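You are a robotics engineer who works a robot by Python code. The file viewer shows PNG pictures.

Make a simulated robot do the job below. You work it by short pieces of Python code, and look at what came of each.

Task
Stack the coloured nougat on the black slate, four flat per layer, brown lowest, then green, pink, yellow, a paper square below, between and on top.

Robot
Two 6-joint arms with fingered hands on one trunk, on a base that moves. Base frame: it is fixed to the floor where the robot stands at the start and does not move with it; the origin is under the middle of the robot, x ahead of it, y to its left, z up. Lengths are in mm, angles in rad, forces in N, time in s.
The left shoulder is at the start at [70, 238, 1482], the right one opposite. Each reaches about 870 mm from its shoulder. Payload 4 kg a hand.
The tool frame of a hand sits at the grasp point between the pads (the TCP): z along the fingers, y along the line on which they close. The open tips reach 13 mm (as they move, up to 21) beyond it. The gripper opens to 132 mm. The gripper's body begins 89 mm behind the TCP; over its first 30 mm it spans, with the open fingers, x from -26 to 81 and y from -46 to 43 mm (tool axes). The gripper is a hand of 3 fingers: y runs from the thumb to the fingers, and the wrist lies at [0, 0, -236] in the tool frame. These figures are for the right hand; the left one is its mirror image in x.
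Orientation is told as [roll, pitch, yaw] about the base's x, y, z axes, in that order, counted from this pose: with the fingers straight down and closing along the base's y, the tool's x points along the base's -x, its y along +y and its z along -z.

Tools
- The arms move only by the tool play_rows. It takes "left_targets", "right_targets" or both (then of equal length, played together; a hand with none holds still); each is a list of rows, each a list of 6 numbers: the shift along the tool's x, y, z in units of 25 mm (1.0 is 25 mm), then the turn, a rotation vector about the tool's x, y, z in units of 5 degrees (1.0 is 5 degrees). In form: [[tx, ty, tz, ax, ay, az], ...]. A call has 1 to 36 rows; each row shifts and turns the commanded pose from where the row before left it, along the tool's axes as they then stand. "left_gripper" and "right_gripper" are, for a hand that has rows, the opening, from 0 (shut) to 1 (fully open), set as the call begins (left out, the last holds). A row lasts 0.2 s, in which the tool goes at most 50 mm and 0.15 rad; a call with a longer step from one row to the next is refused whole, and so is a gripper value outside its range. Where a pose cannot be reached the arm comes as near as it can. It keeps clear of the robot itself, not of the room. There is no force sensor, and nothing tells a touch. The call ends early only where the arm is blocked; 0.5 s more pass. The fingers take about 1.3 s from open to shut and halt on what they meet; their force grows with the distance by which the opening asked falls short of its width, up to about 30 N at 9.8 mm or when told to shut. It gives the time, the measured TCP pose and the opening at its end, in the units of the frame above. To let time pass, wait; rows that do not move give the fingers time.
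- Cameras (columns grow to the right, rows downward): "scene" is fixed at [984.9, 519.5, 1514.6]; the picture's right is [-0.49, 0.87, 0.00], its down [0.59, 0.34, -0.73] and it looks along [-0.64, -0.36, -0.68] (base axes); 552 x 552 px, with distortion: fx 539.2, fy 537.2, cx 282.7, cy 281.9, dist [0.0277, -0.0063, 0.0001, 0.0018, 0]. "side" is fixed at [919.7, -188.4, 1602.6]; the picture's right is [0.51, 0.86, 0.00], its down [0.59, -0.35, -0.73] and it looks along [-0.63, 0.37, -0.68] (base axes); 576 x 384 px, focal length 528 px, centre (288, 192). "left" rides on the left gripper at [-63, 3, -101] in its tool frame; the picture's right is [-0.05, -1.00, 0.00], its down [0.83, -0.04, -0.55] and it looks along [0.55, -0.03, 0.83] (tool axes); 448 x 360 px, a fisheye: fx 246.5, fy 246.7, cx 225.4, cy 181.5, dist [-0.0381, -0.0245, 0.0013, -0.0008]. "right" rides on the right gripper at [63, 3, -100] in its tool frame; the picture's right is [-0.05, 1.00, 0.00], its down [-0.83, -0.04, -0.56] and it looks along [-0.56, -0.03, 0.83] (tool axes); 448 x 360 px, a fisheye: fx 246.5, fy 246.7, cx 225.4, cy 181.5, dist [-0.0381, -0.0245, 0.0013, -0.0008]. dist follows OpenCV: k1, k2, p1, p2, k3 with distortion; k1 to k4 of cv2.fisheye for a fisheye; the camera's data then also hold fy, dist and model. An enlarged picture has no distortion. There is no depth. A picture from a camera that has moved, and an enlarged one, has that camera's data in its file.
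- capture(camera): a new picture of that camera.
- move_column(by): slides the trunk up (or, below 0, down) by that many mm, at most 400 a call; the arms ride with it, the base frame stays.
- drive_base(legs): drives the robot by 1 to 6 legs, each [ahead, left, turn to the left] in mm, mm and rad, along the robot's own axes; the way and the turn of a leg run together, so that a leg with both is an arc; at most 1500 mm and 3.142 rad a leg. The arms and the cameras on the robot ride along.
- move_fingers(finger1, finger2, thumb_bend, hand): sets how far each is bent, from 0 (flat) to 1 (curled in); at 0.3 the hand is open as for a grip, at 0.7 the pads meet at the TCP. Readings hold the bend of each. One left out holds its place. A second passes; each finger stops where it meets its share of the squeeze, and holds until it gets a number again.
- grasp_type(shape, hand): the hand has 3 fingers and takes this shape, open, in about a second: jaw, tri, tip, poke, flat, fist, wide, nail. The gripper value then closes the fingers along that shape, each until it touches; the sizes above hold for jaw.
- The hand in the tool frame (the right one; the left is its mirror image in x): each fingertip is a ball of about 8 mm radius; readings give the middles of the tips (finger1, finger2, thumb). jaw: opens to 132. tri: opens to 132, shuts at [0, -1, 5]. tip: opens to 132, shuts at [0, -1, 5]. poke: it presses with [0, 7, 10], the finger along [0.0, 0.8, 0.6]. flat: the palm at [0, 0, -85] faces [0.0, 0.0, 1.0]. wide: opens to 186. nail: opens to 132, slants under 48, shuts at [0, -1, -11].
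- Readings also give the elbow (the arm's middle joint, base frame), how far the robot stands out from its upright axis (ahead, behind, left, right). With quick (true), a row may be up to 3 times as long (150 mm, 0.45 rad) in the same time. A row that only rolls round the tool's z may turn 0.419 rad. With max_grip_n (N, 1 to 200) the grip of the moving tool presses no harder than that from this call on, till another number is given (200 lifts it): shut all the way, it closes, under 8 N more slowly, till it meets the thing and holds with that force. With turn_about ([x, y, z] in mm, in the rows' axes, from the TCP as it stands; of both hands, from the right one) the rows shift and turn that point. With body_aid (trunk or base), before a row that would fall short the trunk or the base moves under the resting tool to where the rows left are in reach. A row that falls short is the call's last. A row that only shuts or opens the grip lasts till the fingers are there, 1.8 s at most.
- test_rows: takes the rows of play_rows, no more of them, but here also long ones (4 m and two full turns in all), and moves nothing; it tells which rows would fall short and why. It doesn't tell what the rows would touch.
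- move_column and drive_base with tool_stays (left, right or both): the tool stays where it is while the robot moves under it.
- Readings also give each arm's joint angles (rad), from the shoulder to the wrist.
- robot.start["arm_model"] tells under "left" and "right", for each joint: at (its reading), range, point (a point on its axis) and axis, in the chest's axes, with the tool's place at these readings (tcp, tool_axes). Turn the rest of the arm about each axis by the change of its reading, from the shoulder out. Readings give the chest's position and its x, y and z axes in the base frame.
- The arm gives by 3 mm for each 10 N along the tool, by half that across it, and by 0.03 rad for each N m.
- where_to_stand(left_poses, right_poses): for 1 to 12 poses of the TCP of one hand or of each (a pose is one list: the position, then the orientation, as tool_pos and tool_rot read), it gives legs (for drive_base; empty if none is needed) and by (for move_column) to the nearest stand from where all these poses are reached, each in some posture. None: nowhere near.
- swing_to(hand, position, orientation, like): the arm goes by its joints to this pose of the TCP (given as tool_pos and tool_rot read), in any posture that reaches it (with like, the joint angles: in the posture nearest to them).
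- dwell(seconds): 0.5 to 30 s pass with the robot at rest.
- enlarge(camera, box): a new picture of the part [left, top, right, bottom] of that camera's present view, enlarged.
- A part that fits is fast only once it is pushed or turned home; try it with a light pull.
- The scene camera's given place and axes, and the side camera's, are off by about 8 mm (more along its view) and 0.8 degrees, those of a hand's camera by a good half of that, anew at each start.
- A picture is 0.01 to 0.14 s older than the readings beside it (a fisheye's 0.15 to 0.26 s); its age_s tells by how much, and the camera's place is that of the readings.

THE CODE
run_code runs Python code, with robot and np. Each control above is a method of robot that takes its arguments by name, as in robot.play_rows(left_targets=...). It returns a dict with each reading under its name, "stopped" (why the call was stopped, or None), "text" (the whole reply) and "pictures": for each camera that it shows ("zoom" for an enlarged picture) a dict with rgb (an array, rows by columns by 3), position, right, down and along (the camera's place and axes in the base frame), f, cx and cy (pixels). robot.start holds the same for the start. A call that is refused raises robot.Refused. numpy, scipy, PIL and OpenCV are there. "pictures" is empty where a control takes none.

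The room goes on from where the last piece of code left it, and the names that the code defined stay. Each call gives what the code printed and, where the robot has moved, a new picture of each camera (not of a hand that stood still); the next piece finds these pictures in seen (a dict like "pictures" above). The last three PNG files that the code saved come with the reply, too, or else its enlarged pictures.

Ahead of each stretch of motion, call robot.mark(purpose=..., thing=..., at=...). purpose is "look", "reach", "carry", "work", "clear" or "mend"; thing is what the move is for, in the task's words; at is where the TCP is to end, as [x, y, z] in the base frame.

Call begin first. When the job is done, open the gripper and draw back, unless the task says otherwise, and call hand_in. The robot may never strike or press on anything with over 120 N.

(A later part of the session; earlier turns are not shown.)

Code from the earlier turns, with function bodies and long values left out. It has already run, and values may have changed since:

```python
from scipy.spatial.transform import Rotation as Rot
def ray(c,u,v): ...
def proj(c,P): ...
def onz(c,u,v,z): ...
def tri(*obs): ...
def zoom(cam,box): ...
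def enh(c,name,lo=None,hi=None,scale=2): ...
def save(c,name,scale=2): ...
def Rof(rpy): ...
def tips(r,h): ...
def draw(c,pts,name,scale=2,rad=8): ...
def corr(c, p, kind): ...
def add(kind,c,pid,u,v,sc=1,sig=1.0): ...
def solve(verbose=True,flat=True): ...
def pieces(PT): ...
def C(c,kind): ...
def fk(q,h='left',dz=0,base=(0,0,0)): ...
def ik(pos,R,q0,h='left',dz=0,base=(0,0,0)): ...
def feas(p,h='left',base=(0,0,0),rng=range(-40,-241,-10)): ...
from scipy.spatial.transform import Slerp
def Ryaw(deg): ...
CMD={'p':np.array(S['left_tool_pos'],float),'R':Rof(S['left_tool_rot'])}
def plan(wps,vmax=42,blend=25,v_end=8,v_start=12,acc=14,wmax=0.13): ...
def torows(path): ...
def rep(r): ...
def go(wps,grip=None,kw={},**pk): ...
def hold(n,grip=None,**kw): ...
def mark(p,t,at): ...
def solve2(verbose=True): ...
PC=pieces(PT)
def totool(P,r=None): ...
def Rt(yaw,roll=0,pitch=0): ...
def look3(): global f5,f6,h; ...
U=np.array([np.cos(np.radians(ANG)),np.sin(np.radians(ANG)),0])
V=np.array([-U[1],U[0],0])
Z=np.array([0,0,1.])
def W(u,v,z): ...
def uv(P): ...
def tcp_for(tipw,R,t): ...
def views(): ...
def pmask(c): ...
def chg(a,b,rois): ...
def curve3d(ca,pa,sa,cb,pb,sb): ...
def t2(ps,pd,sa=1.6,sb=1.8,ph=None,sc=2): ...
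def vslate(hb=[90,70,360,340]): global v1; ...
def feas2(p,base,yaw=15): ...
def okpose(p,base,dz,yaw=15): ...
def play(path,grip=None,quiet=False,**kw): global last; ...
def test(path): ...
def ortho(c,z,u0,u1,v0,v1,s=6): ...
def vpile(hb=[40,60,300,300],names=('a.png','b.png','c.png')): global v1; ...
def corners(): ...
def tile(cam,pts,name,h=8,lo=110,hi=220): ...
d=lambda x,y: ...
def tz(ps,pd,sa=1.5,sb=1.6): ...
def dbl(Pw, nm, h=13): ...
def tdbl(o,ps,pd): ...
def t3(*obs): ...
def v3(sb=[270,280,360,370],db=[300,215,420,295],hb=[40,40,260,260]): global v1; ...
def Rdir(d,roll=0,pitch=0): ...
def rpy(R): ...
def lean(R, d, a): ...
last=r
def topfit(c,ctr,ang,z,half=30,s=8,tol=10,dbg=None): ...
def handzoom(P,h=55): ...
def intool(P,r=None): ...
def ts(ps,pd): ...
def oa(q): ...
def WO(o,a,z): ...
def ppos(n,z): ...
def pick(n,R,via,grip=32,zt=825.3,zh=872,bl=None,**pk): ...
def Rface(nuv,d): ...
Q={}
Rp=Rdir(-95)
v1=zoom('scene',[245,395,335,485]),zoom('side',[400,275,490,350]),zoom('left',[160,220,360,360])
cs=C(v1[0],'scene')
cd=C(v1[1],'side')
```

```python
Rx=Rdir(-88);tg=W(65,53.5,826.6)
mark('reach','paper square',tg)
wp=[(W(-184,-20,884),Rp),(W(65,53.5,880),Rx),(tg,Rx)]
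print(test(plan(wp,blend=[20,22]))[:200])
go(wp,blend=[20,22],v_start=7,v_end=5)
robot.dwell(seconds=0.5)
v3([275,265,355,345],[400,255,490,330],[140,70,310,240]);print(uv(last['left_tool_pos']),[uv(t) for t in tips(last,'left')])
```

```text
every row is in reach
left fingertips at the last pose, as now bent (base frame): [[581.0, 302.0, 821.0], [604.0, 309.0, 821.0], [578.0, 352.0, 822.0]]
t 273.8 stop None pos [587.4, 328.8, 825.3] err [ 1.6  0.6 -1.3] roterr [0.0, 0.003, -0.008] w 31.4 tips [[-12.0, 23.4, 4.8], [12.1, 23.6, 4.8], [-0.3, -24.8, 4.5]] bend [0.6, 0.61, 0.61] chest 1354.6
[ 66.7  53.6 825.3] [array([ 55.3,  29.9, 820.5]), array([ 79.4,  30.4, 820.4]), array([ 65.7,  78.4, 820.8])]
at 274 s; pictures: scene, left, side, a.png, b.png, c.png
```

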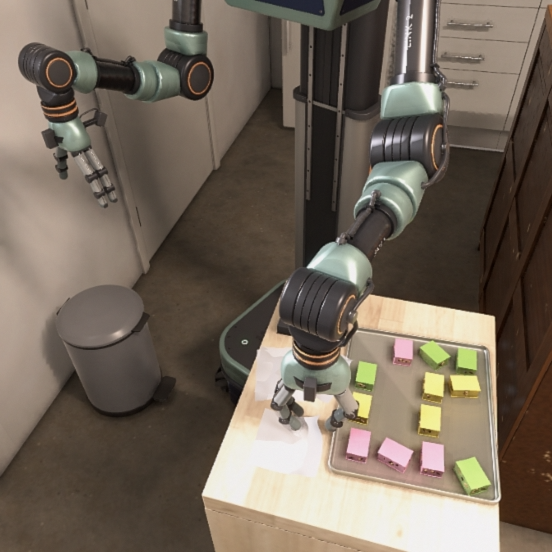

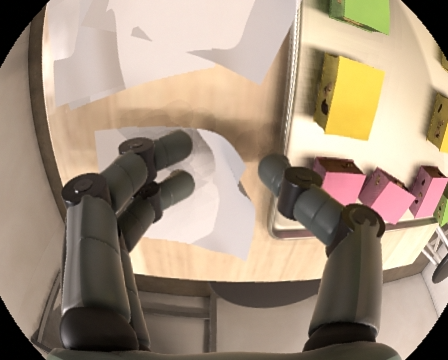

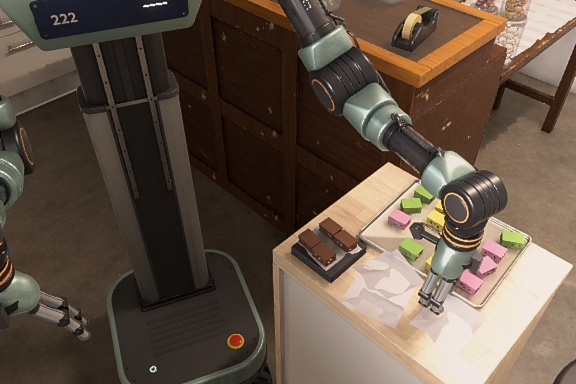

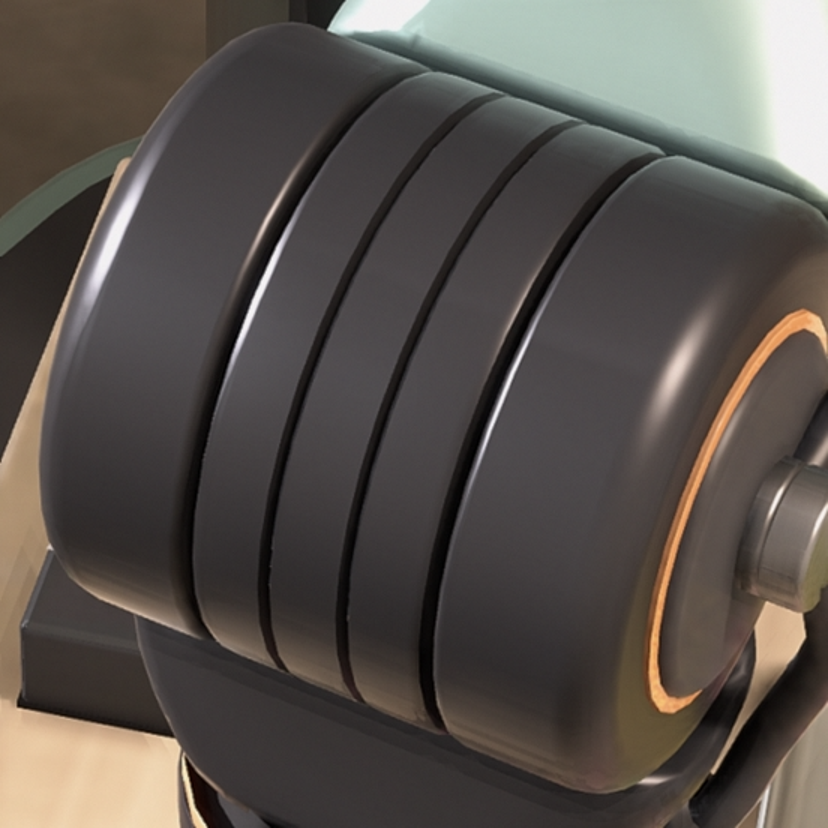

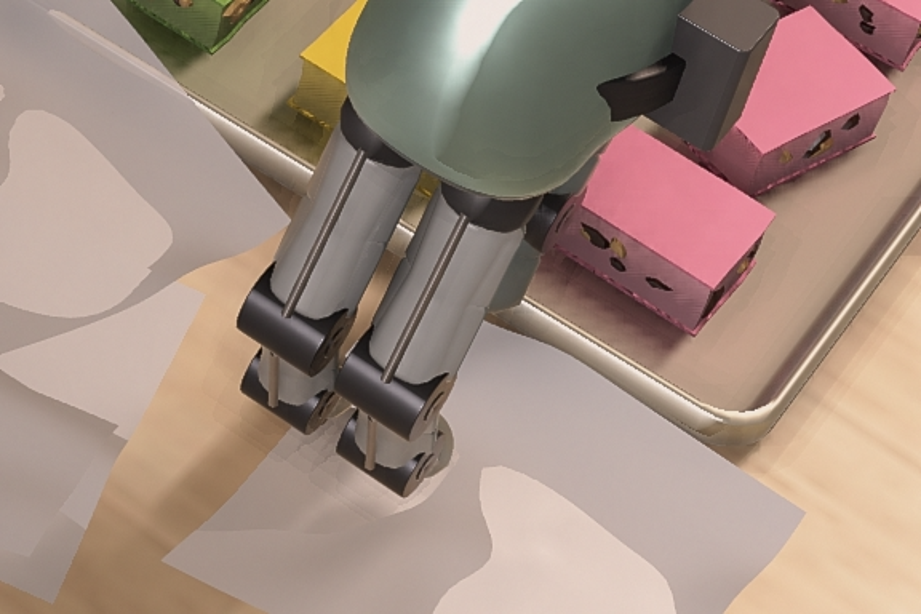

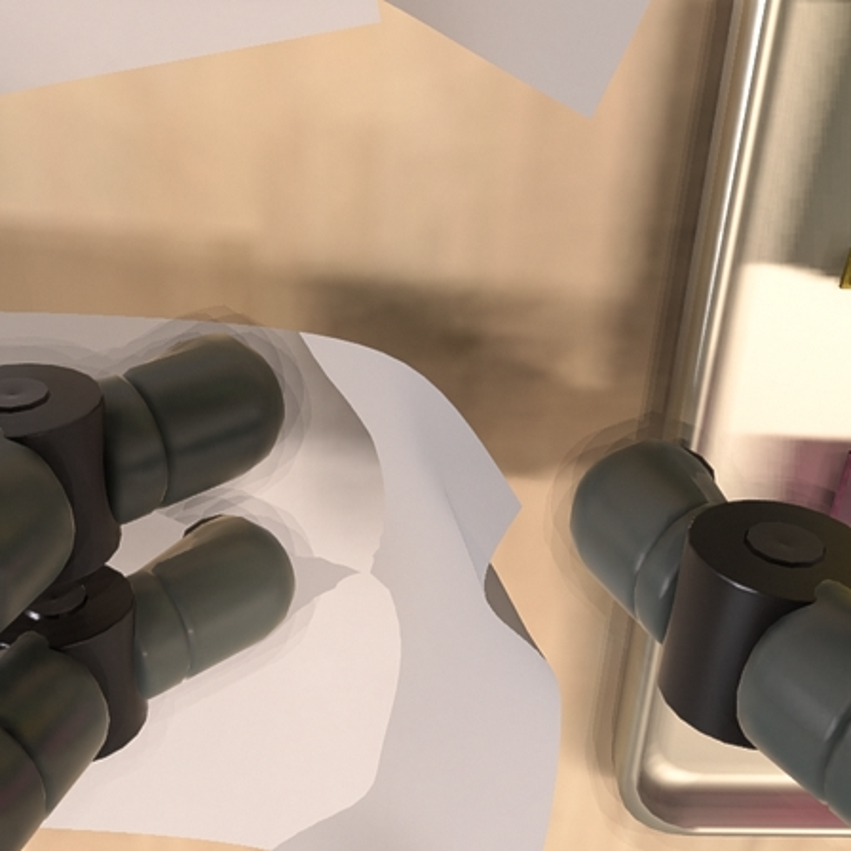

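```python
r=robot.move_fingers(finger1=.725,finger2=.725,thumb_bend=.725,hand='left');rep(r)
Rx2=Rdir(-90,-20);tg=W(35,50,895)
mark('carry','paper square',W(-188,35,866))
wp=[(W(65,53.5,862),Rdir(-88,-8)),(tg,Rx2)]
print(test(plan(wp))[:200])
go(wp,blend=20,vmax=22,v_start=6,v_end=8)
robot.dwell(seconds=0.5)
v3([230,340,370,480],[295,205,495,345],[20,40,320,340])
```

```text
t 275.6 stop None pos [587.2, 328.9, 825.5] err [ 1.4  0.7 -1.1] roterr [0.001, 0.001, -0.008] w 8.0 tips [[-12.0, 12.4, 3.7], [12.0, 10.8, 3.9], [-0.3, -8.0, 3.1]] bend [0.68, 0.69, 0.69] chest 1354.6
every row is in reach
left fingertips at the last pose, as now bent (base frame): [[548.0, 304.0, 894.0], [571.0, 312.0, 893.0], [556.0, 322.0, 890.0]]
t 277.4 stop None pos [556.4, 319.1, 893.6] err [-1.3  1.9 -1.4] roterr [-0.001, -0.001, -0.002] w 2.1 tips [[-12.5, 5.2, 3.3], [12.4, 6.0, 3.3], [0.0, -7.1, 3.4]] bend [0.71, 0.72, 0.71] chest 1354.6
at 278 s; pictures: scene, left, side, a.png, b.png, c.png
```

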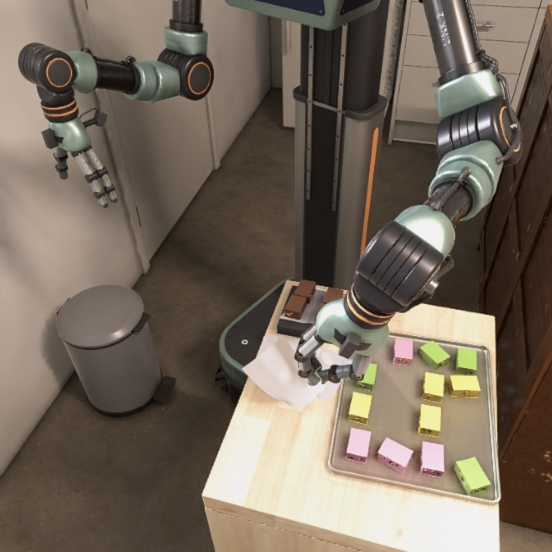

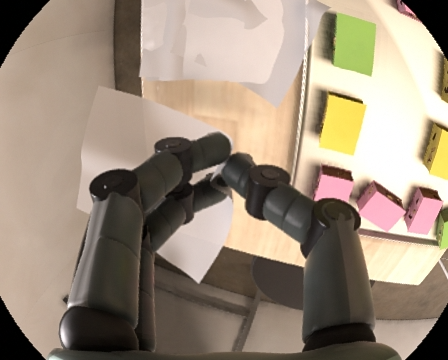

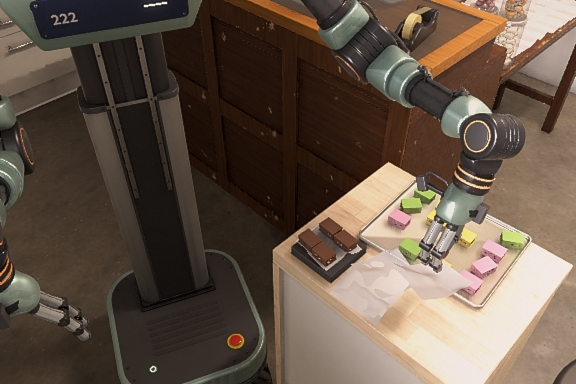

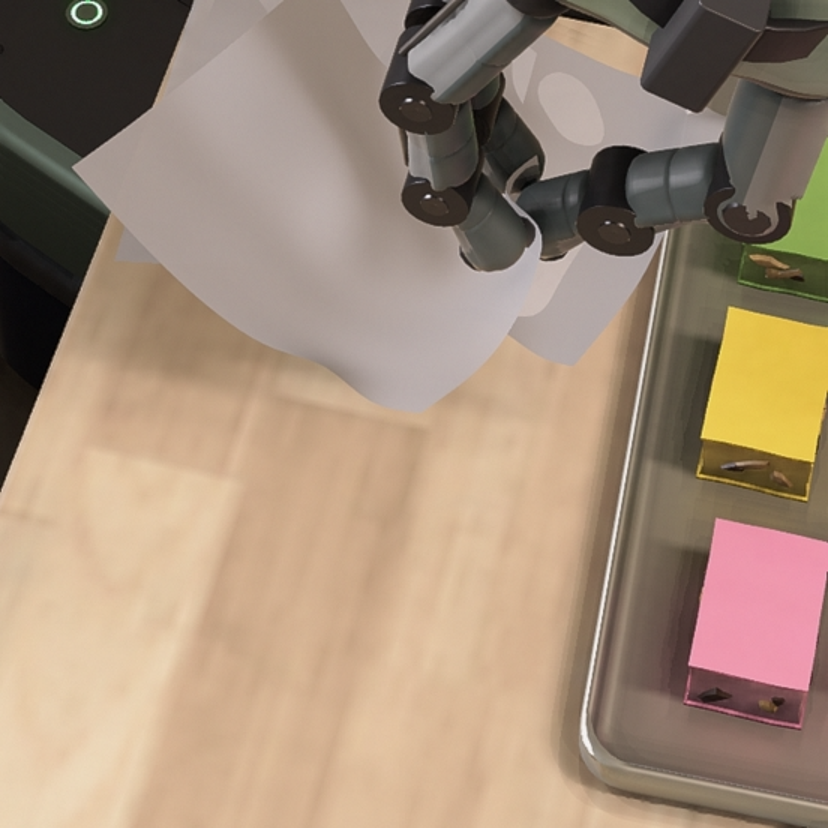

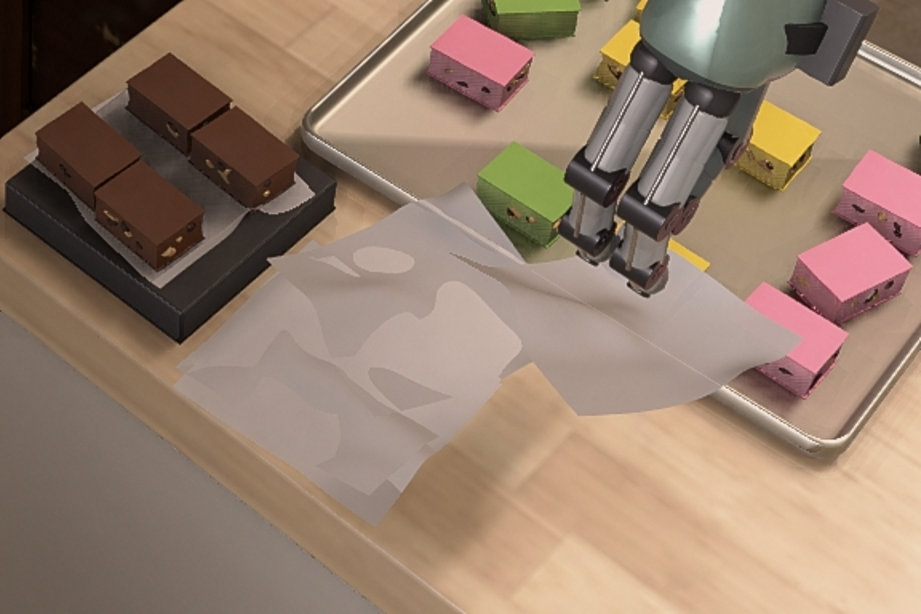

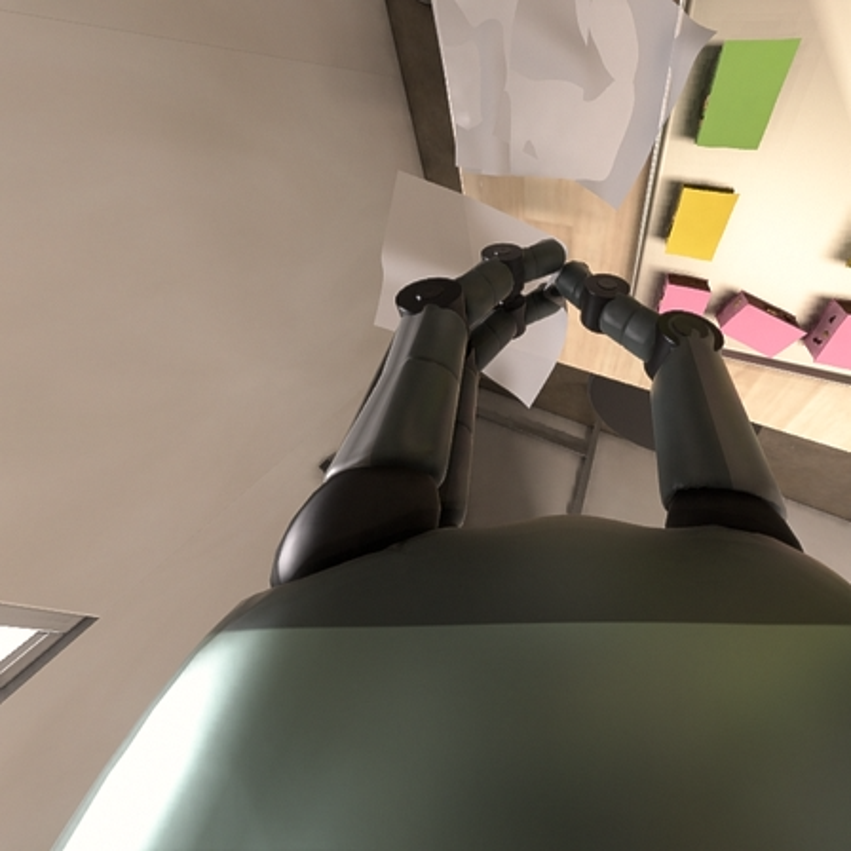

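```python
S={}
for n,a,b,c in [('nr',None,(450,252),(399,171)),('fr',(74,167),(578,415),(374,324)),('fl',(418,412),(800,341),(529,407))]:
    print(n,end=' ');S[n]=t2(a,b,1.5,1.6,c,1.9)
print(uv(last['left_tool_pos']))
v3([275,270,355,350],[295,210,375,270],[180,110,290,220])
```

```text
nr [ -8.9  -9.7 907.3] [np.float64(0.4), np.float64(0.4)]
fr [ 70.8 -46.1 918.7] [np.float64(1.2), np.float64(0.3), np.float64(0.9)]
fl [108.1  44.  911. ] [np.float64(0.2), np.float64(0.1), np.float64(0.3)]
[ 34.2  52.1 893.6]
at 278 s; pictures: a.png, b.png, c.png
```

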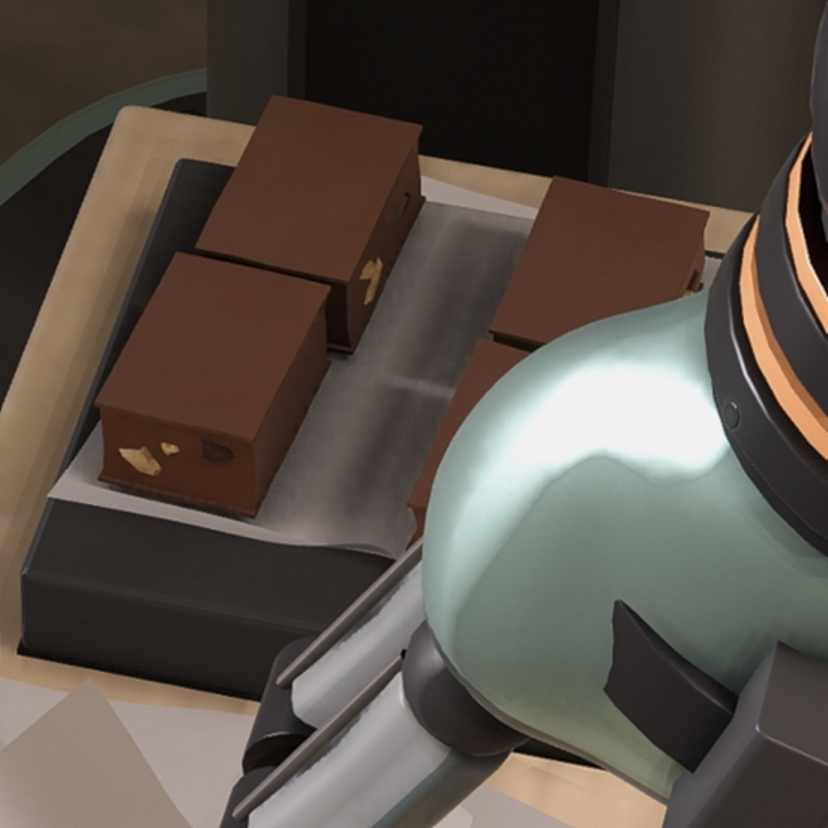

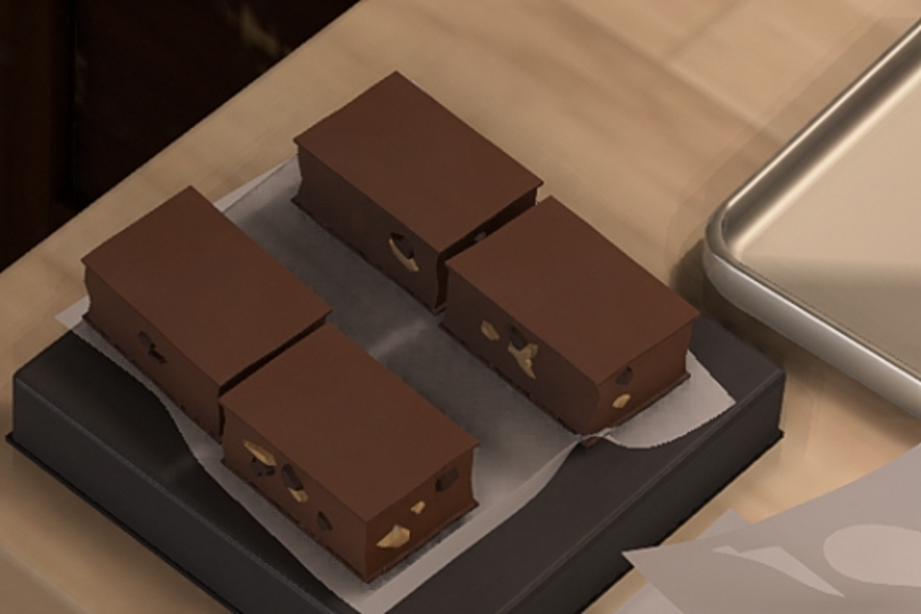

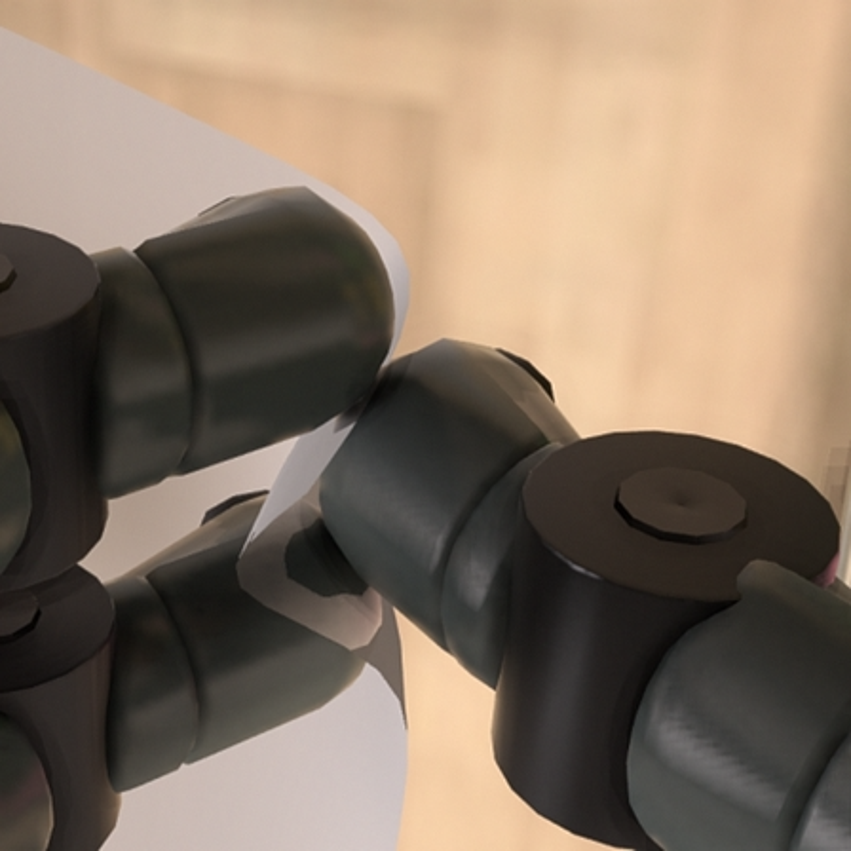

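```python
B={}
for n,a,b in [('P4fr',(196,248),(219,389)),('P4fl',(347,283),(331,312)),('P4nl',(422,126),(191,185)),('P4nr',(272,96),(80,259)),('P2fr',(95,404),(366,521)),('P2fl',(252,441),(480,443)),('P2nl',(329,286),(331,322)),('P2nr',(177,252),(219,398)),('P1nr',(553,177),(292,140)),('P1nl',(709,212),(395,71))]:
    print(n,end=' ');B[n]=t2(a,b,1.5,1.6)
Rx3=Rdir(-72,-2);tg=W(-185,30,868)
wp=[(W(-120,38,893),Rdir(-78,-8)),(tg+Z*14,Rx3),(tg,Rx3)]
print(test(plan(wp))[:200])
go(wp,blend=[30,10],vmax=30,v_start=8,v_end=5)
robot.dwell(seconds=0.5)
v3([265,260,355,350],[290,205,380,275],[70,50,290,270]);print(uv(last['left_tool_pos']))
```

```text
P4fr [-166.3  -37.   838.4] [np.float64(0.3), np.float64(0.3)]
P4fl [-163.2   -9.7  840. ] [np.float64(0.1), np.float64(0.1)]
P4nl [-202.6   -5.7  841.6] [np.float64(0.0), np.float64(0.0)]
P4nr [-205.4  -33.2  840. ] [np.float64(0.1), np.float64(0.1)]
P2fr [-124.6  -43.1  840.8] [np.float64(0.2), np.float64(0.2)]
P2fl [-121.5  -15.7  842.1] [np.float64(0.0), np.float64(0.0)]
P2nl [-160.9  -12.2  840.9] [np.float64(0.0), np.float64(0.0)]
P2nr [-163.9  -39.5  839.5] [np.float64(0.0), np.float64(0.0)]
P1nr [-198.4   18.4  839. ] [np.float64(0.0), np.float64(0.0)]
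P1nl [-196.4   46.   839.1] [np.float64(0.1), np.float64(0.1)]
every row is in reach
left fingertips at the last pose, as now bent (base frame): [[343.0, 231.0, 863.0], [362.0, 245.0, 864.0], [346.0, 248.0, 864.0]]
t 280.6 stop None pos [350.5, 240.8, 867.4] err [ 0.6 -1.3 -0.6] roterr [0.002, 0.005, 0.001] w 2.1 tips [[-12.5, 5.2, 3.3], [12.4, 6.0, 3.3], [0.0, -7.1, 3.4]] bend [0.71, 0.72, 0.71] chest 1355.7
[-184.8   28.6  867.4]
at 281 s; pictures: scene, left, side, a.png, b.png, c.png
```

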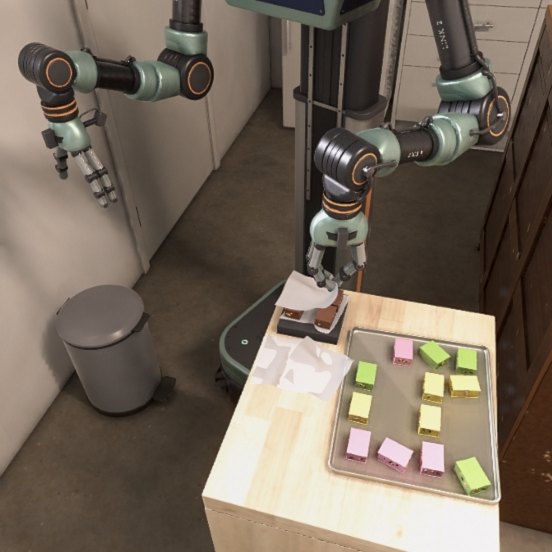

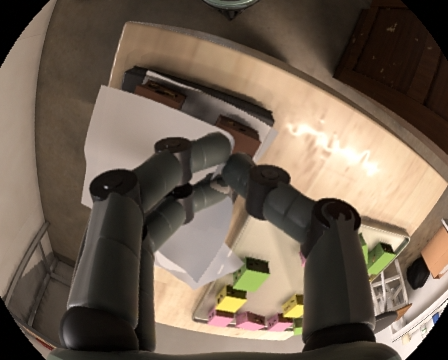

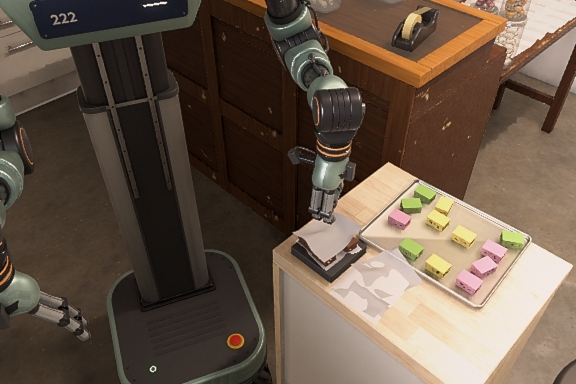

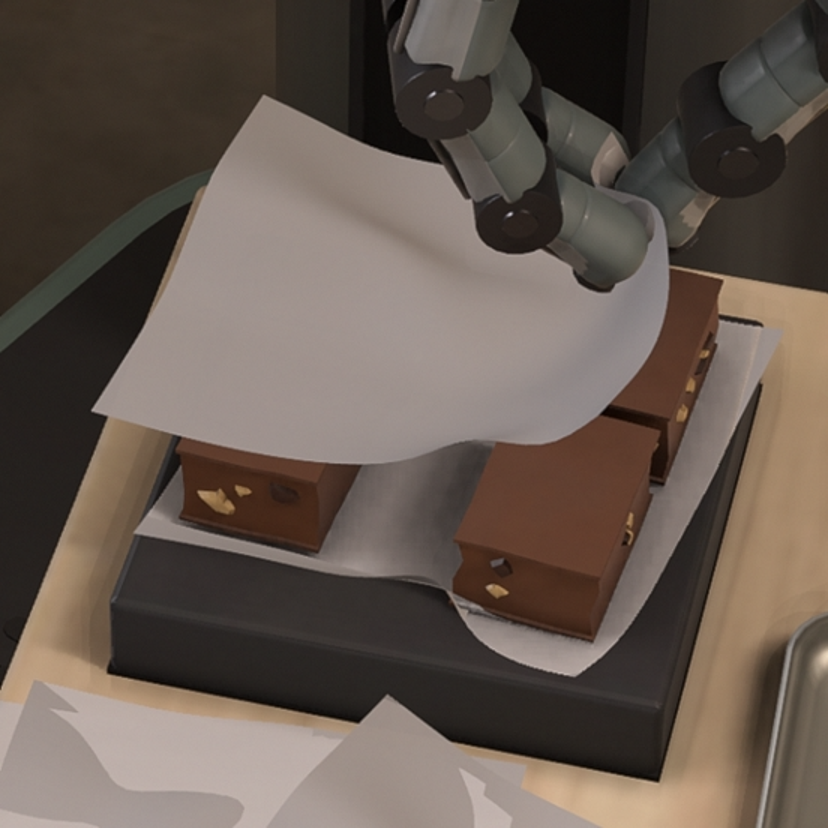

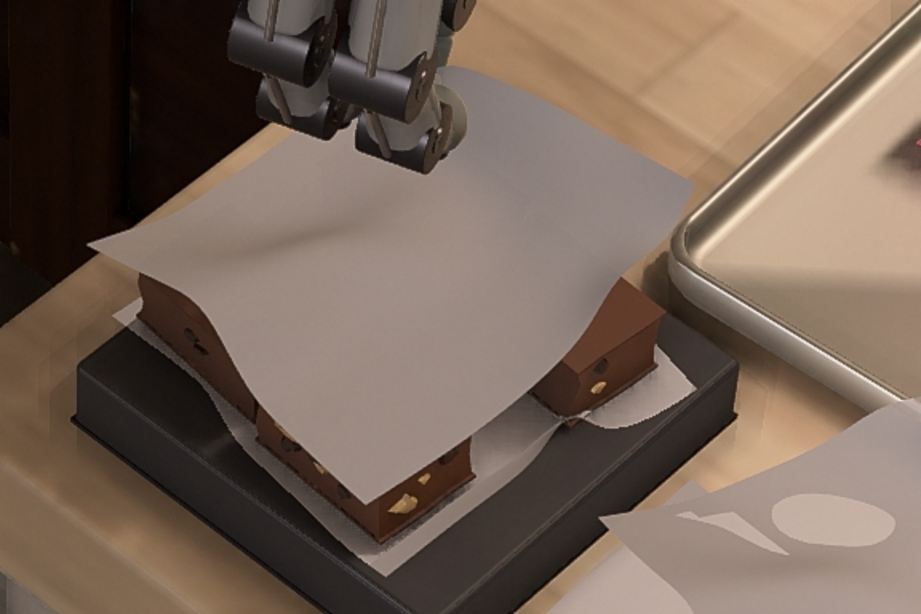

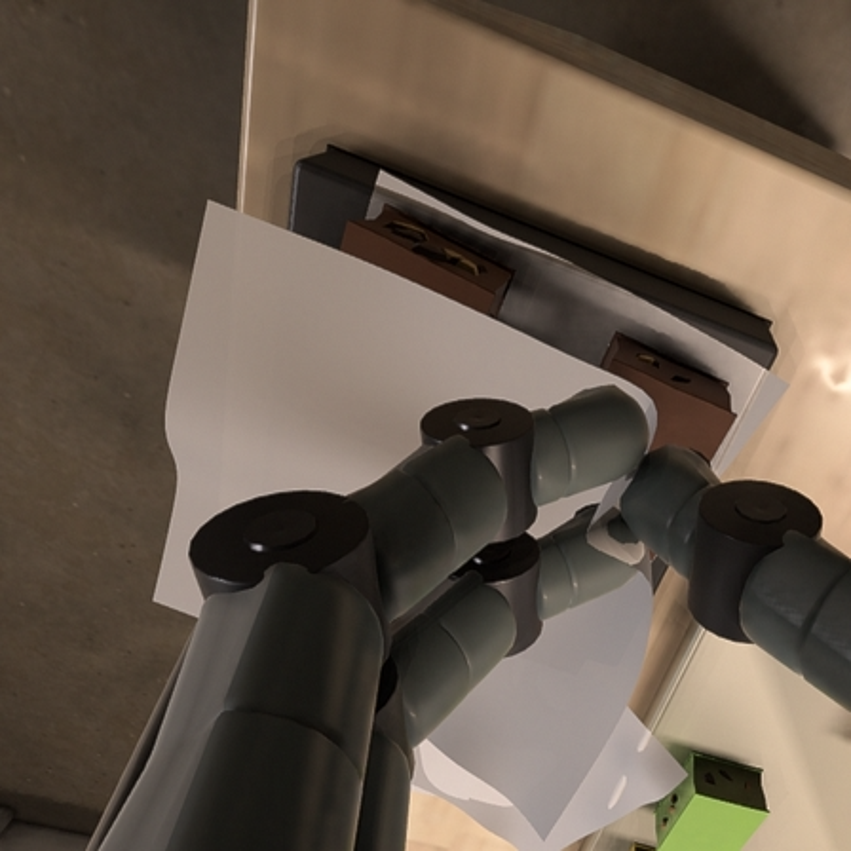

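```python
for n,a,b,c in [('nr',(263,95),(87,244),(208,200)),('fr',(92,410),(367,503),(153,601)),('fl',None,(694,187),(544,843))]:
    print(n,end=' ');S[n]=t2(a,b,1.5,1.6,c,1.9)
cs=C(v1[0],'scene');print(proj(cs,np.array([W(*S['fl'])]))[0]*1.5)
```

```text
nr [-205.5  -47.3  858.1] [np.float64(0.3), np.float64(0.7), np.float64(0.9)]
fr [-117.1  -56.4  855.1] [np.float64(0.5), np.float64(0.1), np.float64(0.5)]
fl [-110.3   37.   883.9] [np.float64(0.1), np.float64(0.1)]
[594.  417.5]
at 281 s; pictures: none, as the robot has not moved
```

```python
tg=W(-189,33,856.5)
go([(tg,Rx3)],vmax=7,v_start=5,v_end=3)
mark('clear','paper square',W(-150,45,890))
r=robot.move_fingers(finger1=.69,finger2=.69,thumb_bend=.61,hand='left');rep(r)
v3([265,260,355,350],[290,205,380,275],[160,110,300,250])
```

```text
t 281.8 stop None pos [345.1, 243.5, 855.5] err [-0.2 -0.4 -1. ] roterr [0.002, 0.005, 0.001] w 2.1 tips [[-12.5, 5.2, 3.3], [12.4, 6.0, 3.3], [0.0, -7.1, 3.4]] bend [0.71, 0.72, 0.71] chest 1355.7
t 283.2 stop None pos [345.5, 243.3, 855.9] err [ 0.2 -0.6 -0.6] roterr [-0.0, 0.004, 0.001] w 19.0 tips [[-11.9, 8.7, 4.4], [11.9, 9.4, 4.8], [-0.2, -22.7, 3.7]] bend [0.69, 0.69, 0.62] chest 1355.7
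at 283 s; pictures: scene, left, side, a.png, b.png, c.png
```

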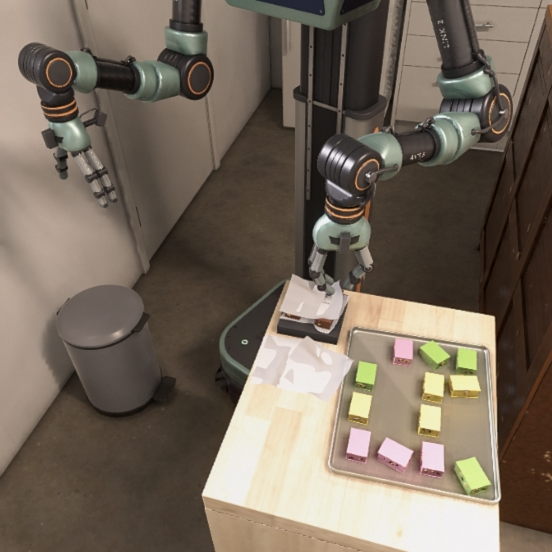

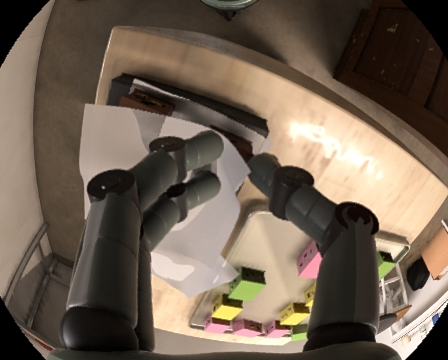

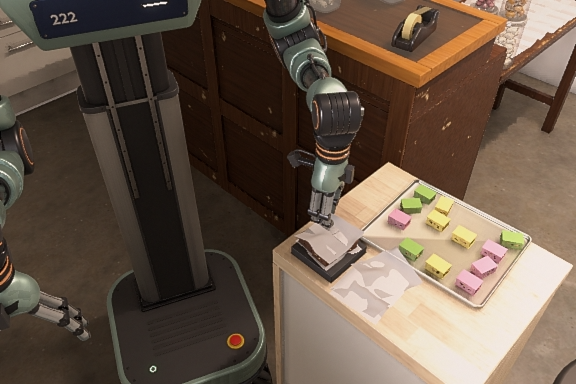

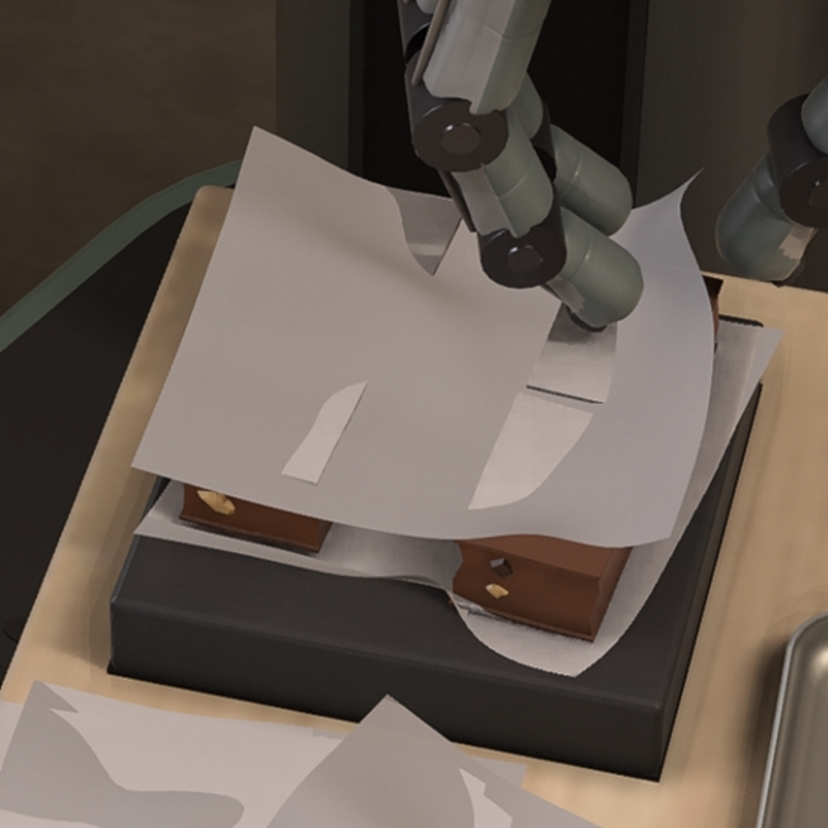

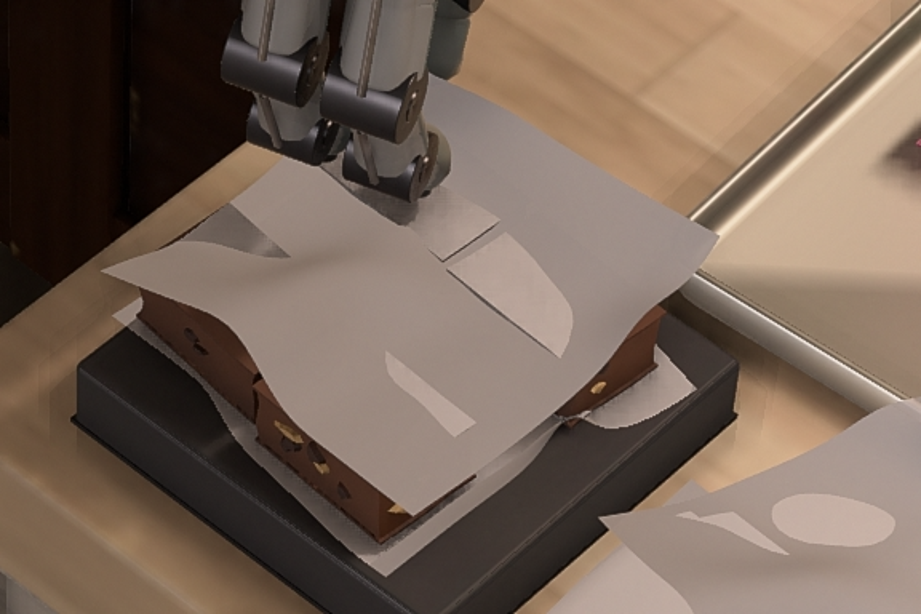

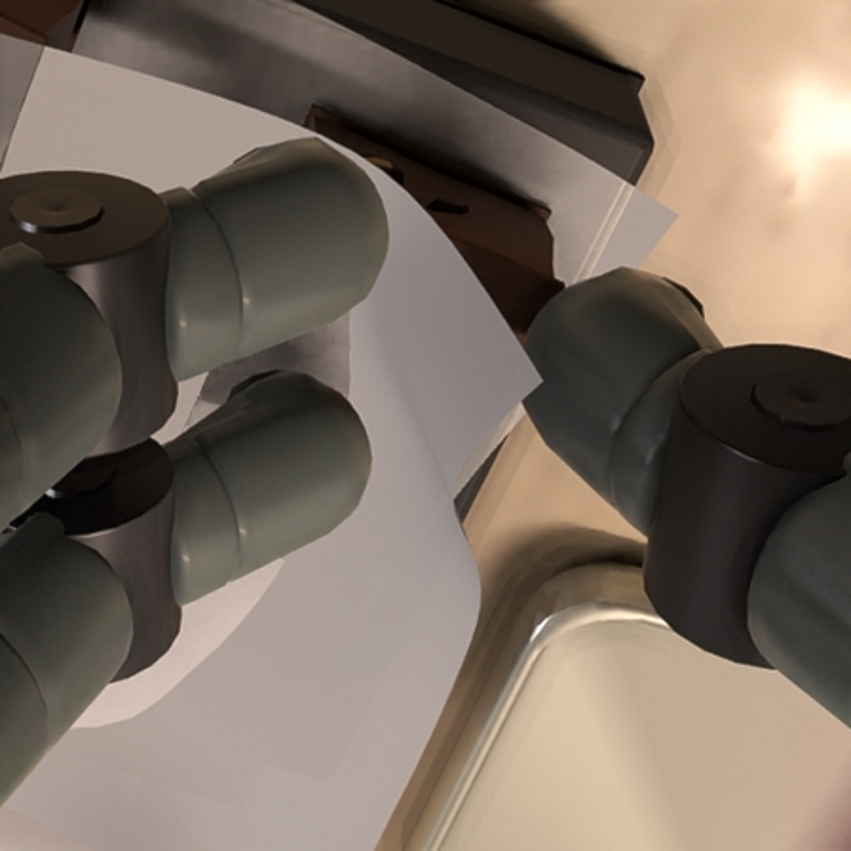

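```python
for n,a,b,c in [('nr',(254,126),(101,271),None),('fr',(131,466),(416,514),None),('fl',(668,539),(719,237),None),('nl',(704,166),None,(542,381))]:
    print(n,end=' ');S[n]=t2(a,b,1.5,1.6,c,1.9)
print([uv(t) for t in tips(r,'left')])
```

```text
nr [-201.2  -48.3  853.7] [np.float64(0.0), np.float64(0.0)]
fr [-111.   -47.8  849.2] [np.float64(0.1), np.float64(0.1)]
fl [-111.6   51.4  855.7] [np.float64(0.2), np.float64(0.2)]
nl [-198.5   40.4  865.8] [np.float64(0.1), np.float64(0.1)]
[array([-197.6,   20.2,  851.8]), array([-174.7,   26.9,  851.4]), array([-196.2,   53.7,  851.5])]
at 283 s; pictures: none, as the robot has not moved
```

```python
def pick(n,R,via,grip=32,zt=824.6,zh=876,bl=None,sh=0,**pk):
    off=R[:,0]*sh
    wp=via+[(ppos(n,zh)+off,R),(ppos(n,zt)+off,R)]
    bl=(bl or [18]*len(via))+[22]
    path=plan(wp,blend=bl,v_end=5,v_start=7,wmax=0.145,**pk);t=test(path)
    assert 'every row' in t,t
    mark('reach',COL[n]+' nougat',wp[-1][0])
    play(path,grip,quiet=True)
    hold(2,grip=23,max_grip_n=8,quiet=True)
    print('w',last['left_gripper_width'],uv(last['left_tool_pos']),'aim',uv(wp[-1][0]))
def ingrip():
    global GOFF
    P=np.array(last['left_tool_pos']);R=Rof(last['left_tool_rot']);ctr=np.array([P[0],P[1],823.]);ang=np.degrees(np.arctan2(R[1,0],R[0,0]))
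    c=handzoom(ctr,62);p,a,s=topfit(c,ctr,ang,823,dbg='d.png');GOFF=intool(p);print('in tool',GOFF,'dang',round(a-ang,1),s);return GOFF
COL={n:c for c,l in dict(green='r0c2 r0c3 r1c0 r3c3',pink='r0c1 r3c0 r3c1 r3c2',yellow='r1c2 r1c3 r2c0 r2c2').items() for n in l.split()}
Rk=Rt(PC['r0c2']['ang']-180)
pick('r0c2',Rk,[(W(-190,36,893),Rx3)],bl=[20])
ingrip()
v3([265,260,355,350],[290,205,380,275],[140,70,310,240])
```

```text
w 26.9 [-109.8  212.1  823.6] aim [-108.6  210.6  824.6]
in tool [0.5 1.9 0.6] dang 0.4 (np.float64(39.5), np.float64(27.0))
at 288 s; pictures: scene, left, side, a.png, b.png, c.png
```

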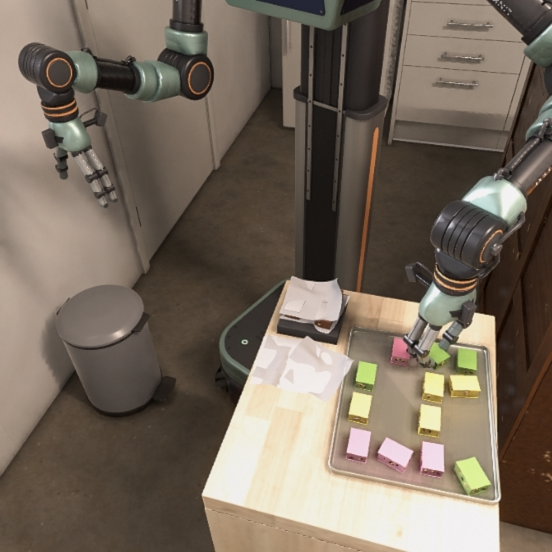

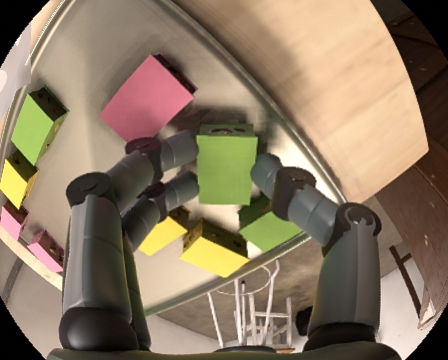

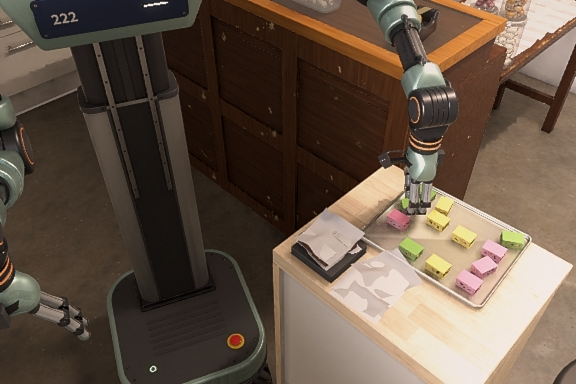

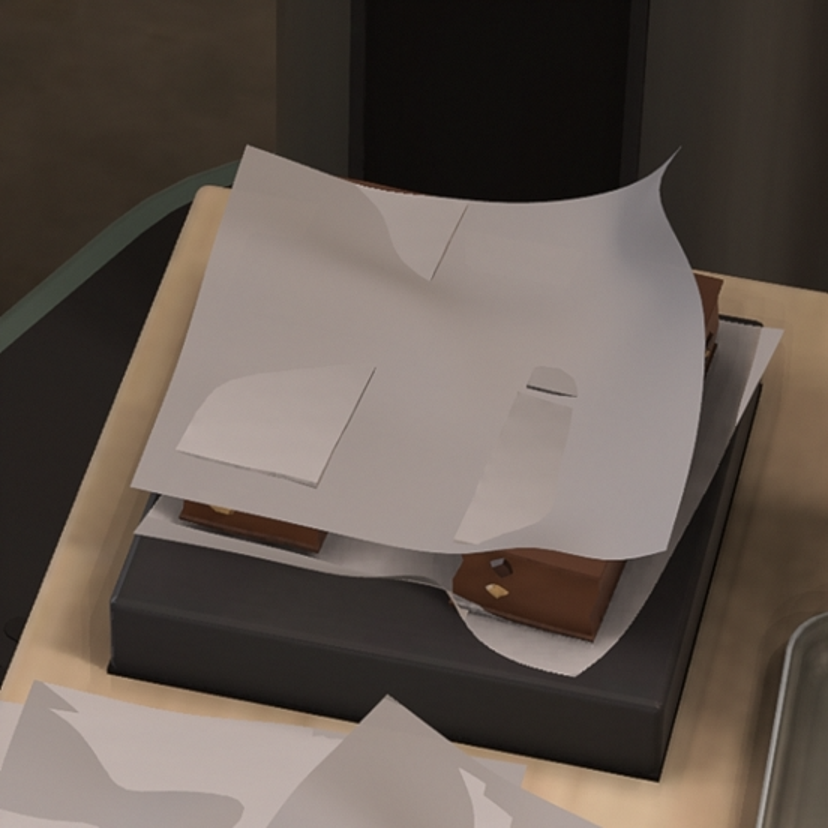

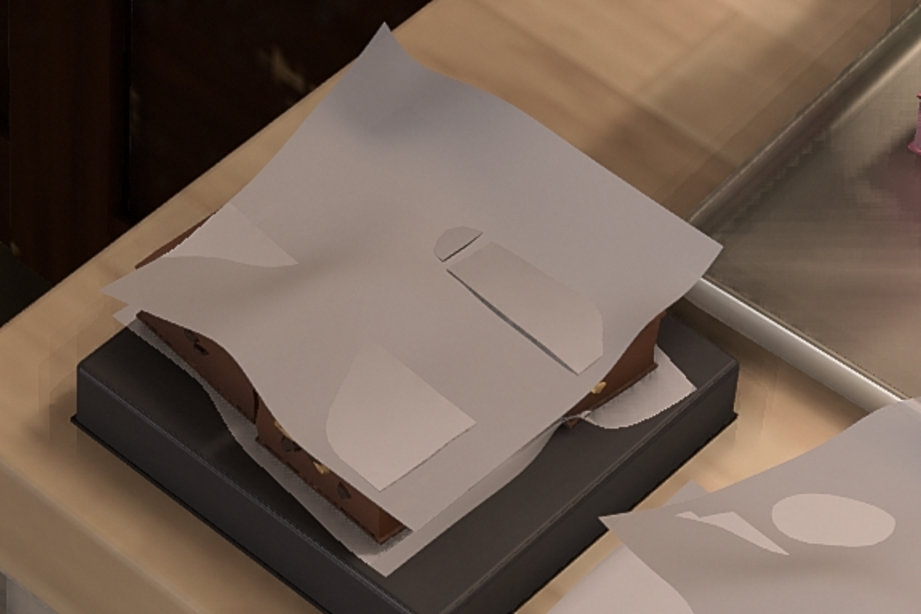

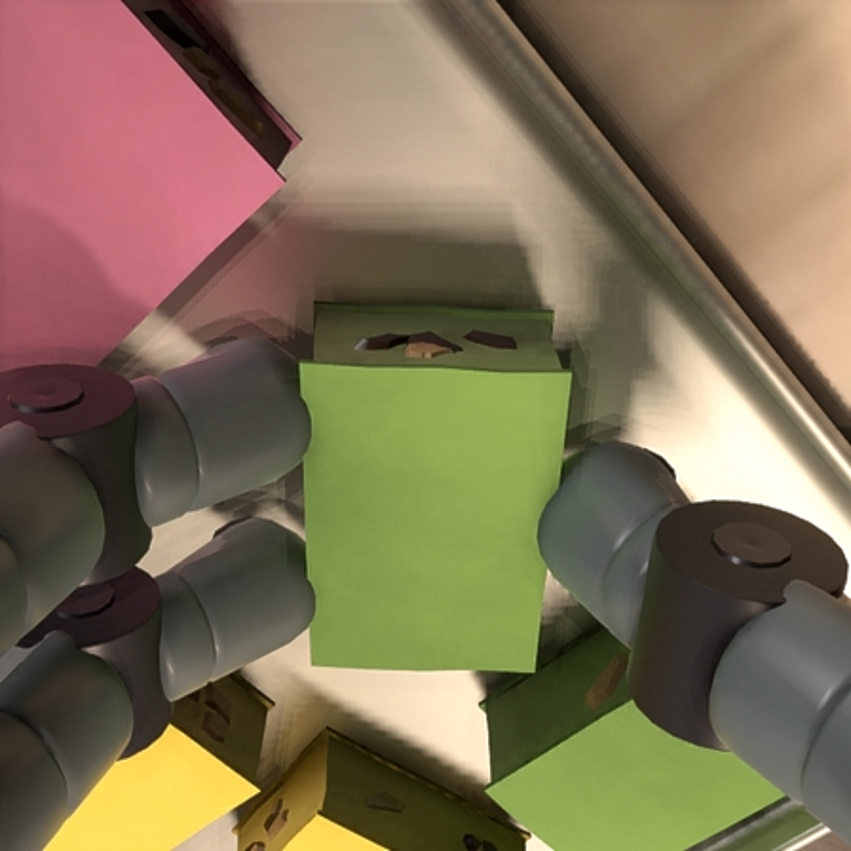

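```python
for n,a,b in [('nr',(247,146),(102,290)),('fr',(130,487),(413,531)),('fl',(666,550),(724,247)),('nl',(681,147),(385,21))]:
    print(n,end=' ');S[n]=t2(a,b,1.5,1.6)
def slot(c,rot,su,sv,du=21.8,dv=26.0):
    a=np.radians(rot);return np.array(c)+su*du*np.array([np.cos(a),np.sin(a)])+sv*dv*np.array([-np.sin(a),np.cos(a)])
def place(n,q,d,zb,slant=(0,0),zc=None,gx=0,e=(0.7,1.0),rel=32):
    """carry the gripped piece to uv q, bottom at zb"""
    R0=CMD['R'];R=Rdir(d);gz=uv(last['left_tool_pos'])[2]-805.7
    tg=W(q[0]-e[0],q[1]-e[1],zb+gz+0.6)-R[:,0]*gx
    zc=zc or zb+gz+34
    top=tg.copy();top[2]=zc;top+=slant[0]*U+slant[1]*V
    p0=CMD['p'].copy();p0[2]=min(zc,885)
    q0=uv(p0);f=max(0.3,1-95/np.linalg.norm(top[:2]-p0[:2]));mid=p0+(top-p0)*f;mid[2]=zc+2
    Rm=Slerp([0,1],Rot.from_matrix([R0,R]))(min(1,f+0.15)).as_matrix()
    path=plan([(p0,R0),(mid,Rm),(top,R),(tg,R)],blend=[26,30,17],v_start=8,v_end=4,wmax=0.145);t=test(path)
    assert 'every row' in t,t
    mark('carry',COL[n]+' nougat',tg)
    play(path,quiet=True);print('at',uv(last['left_tool_pos']),'want',q.round(1),round(zb+gz,1),'w',last['left_gripper_width'])
CG=(-157,2.5)
place('r0c2',slot(CG,-3,1,-1),-93,841.6,gx=0.5)
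v3([265,260,355,350],[290,205,380,275],[110,40,330,260])
```

```text
nr [-199.8  -49.3  849.5] [np.float64(0.0), np.float64(0.0)]
fr [-111.1  -48.1  843.6] [np.float64(0.2), np.float64(0.2)]
fl [-110.1   51.3  854.2] [np.float64(0.1), np.float64(0.1)]
nl [-195.9   36.5  872.6] [np.float64(0.5), np.float64(0.5)]
at [-139.4  -27.8  860.2] want [-136.6  -24.6] 859.5 w 26.7
at 291 s; pictures: scene, left, side, a.png, b.png, c.png
```

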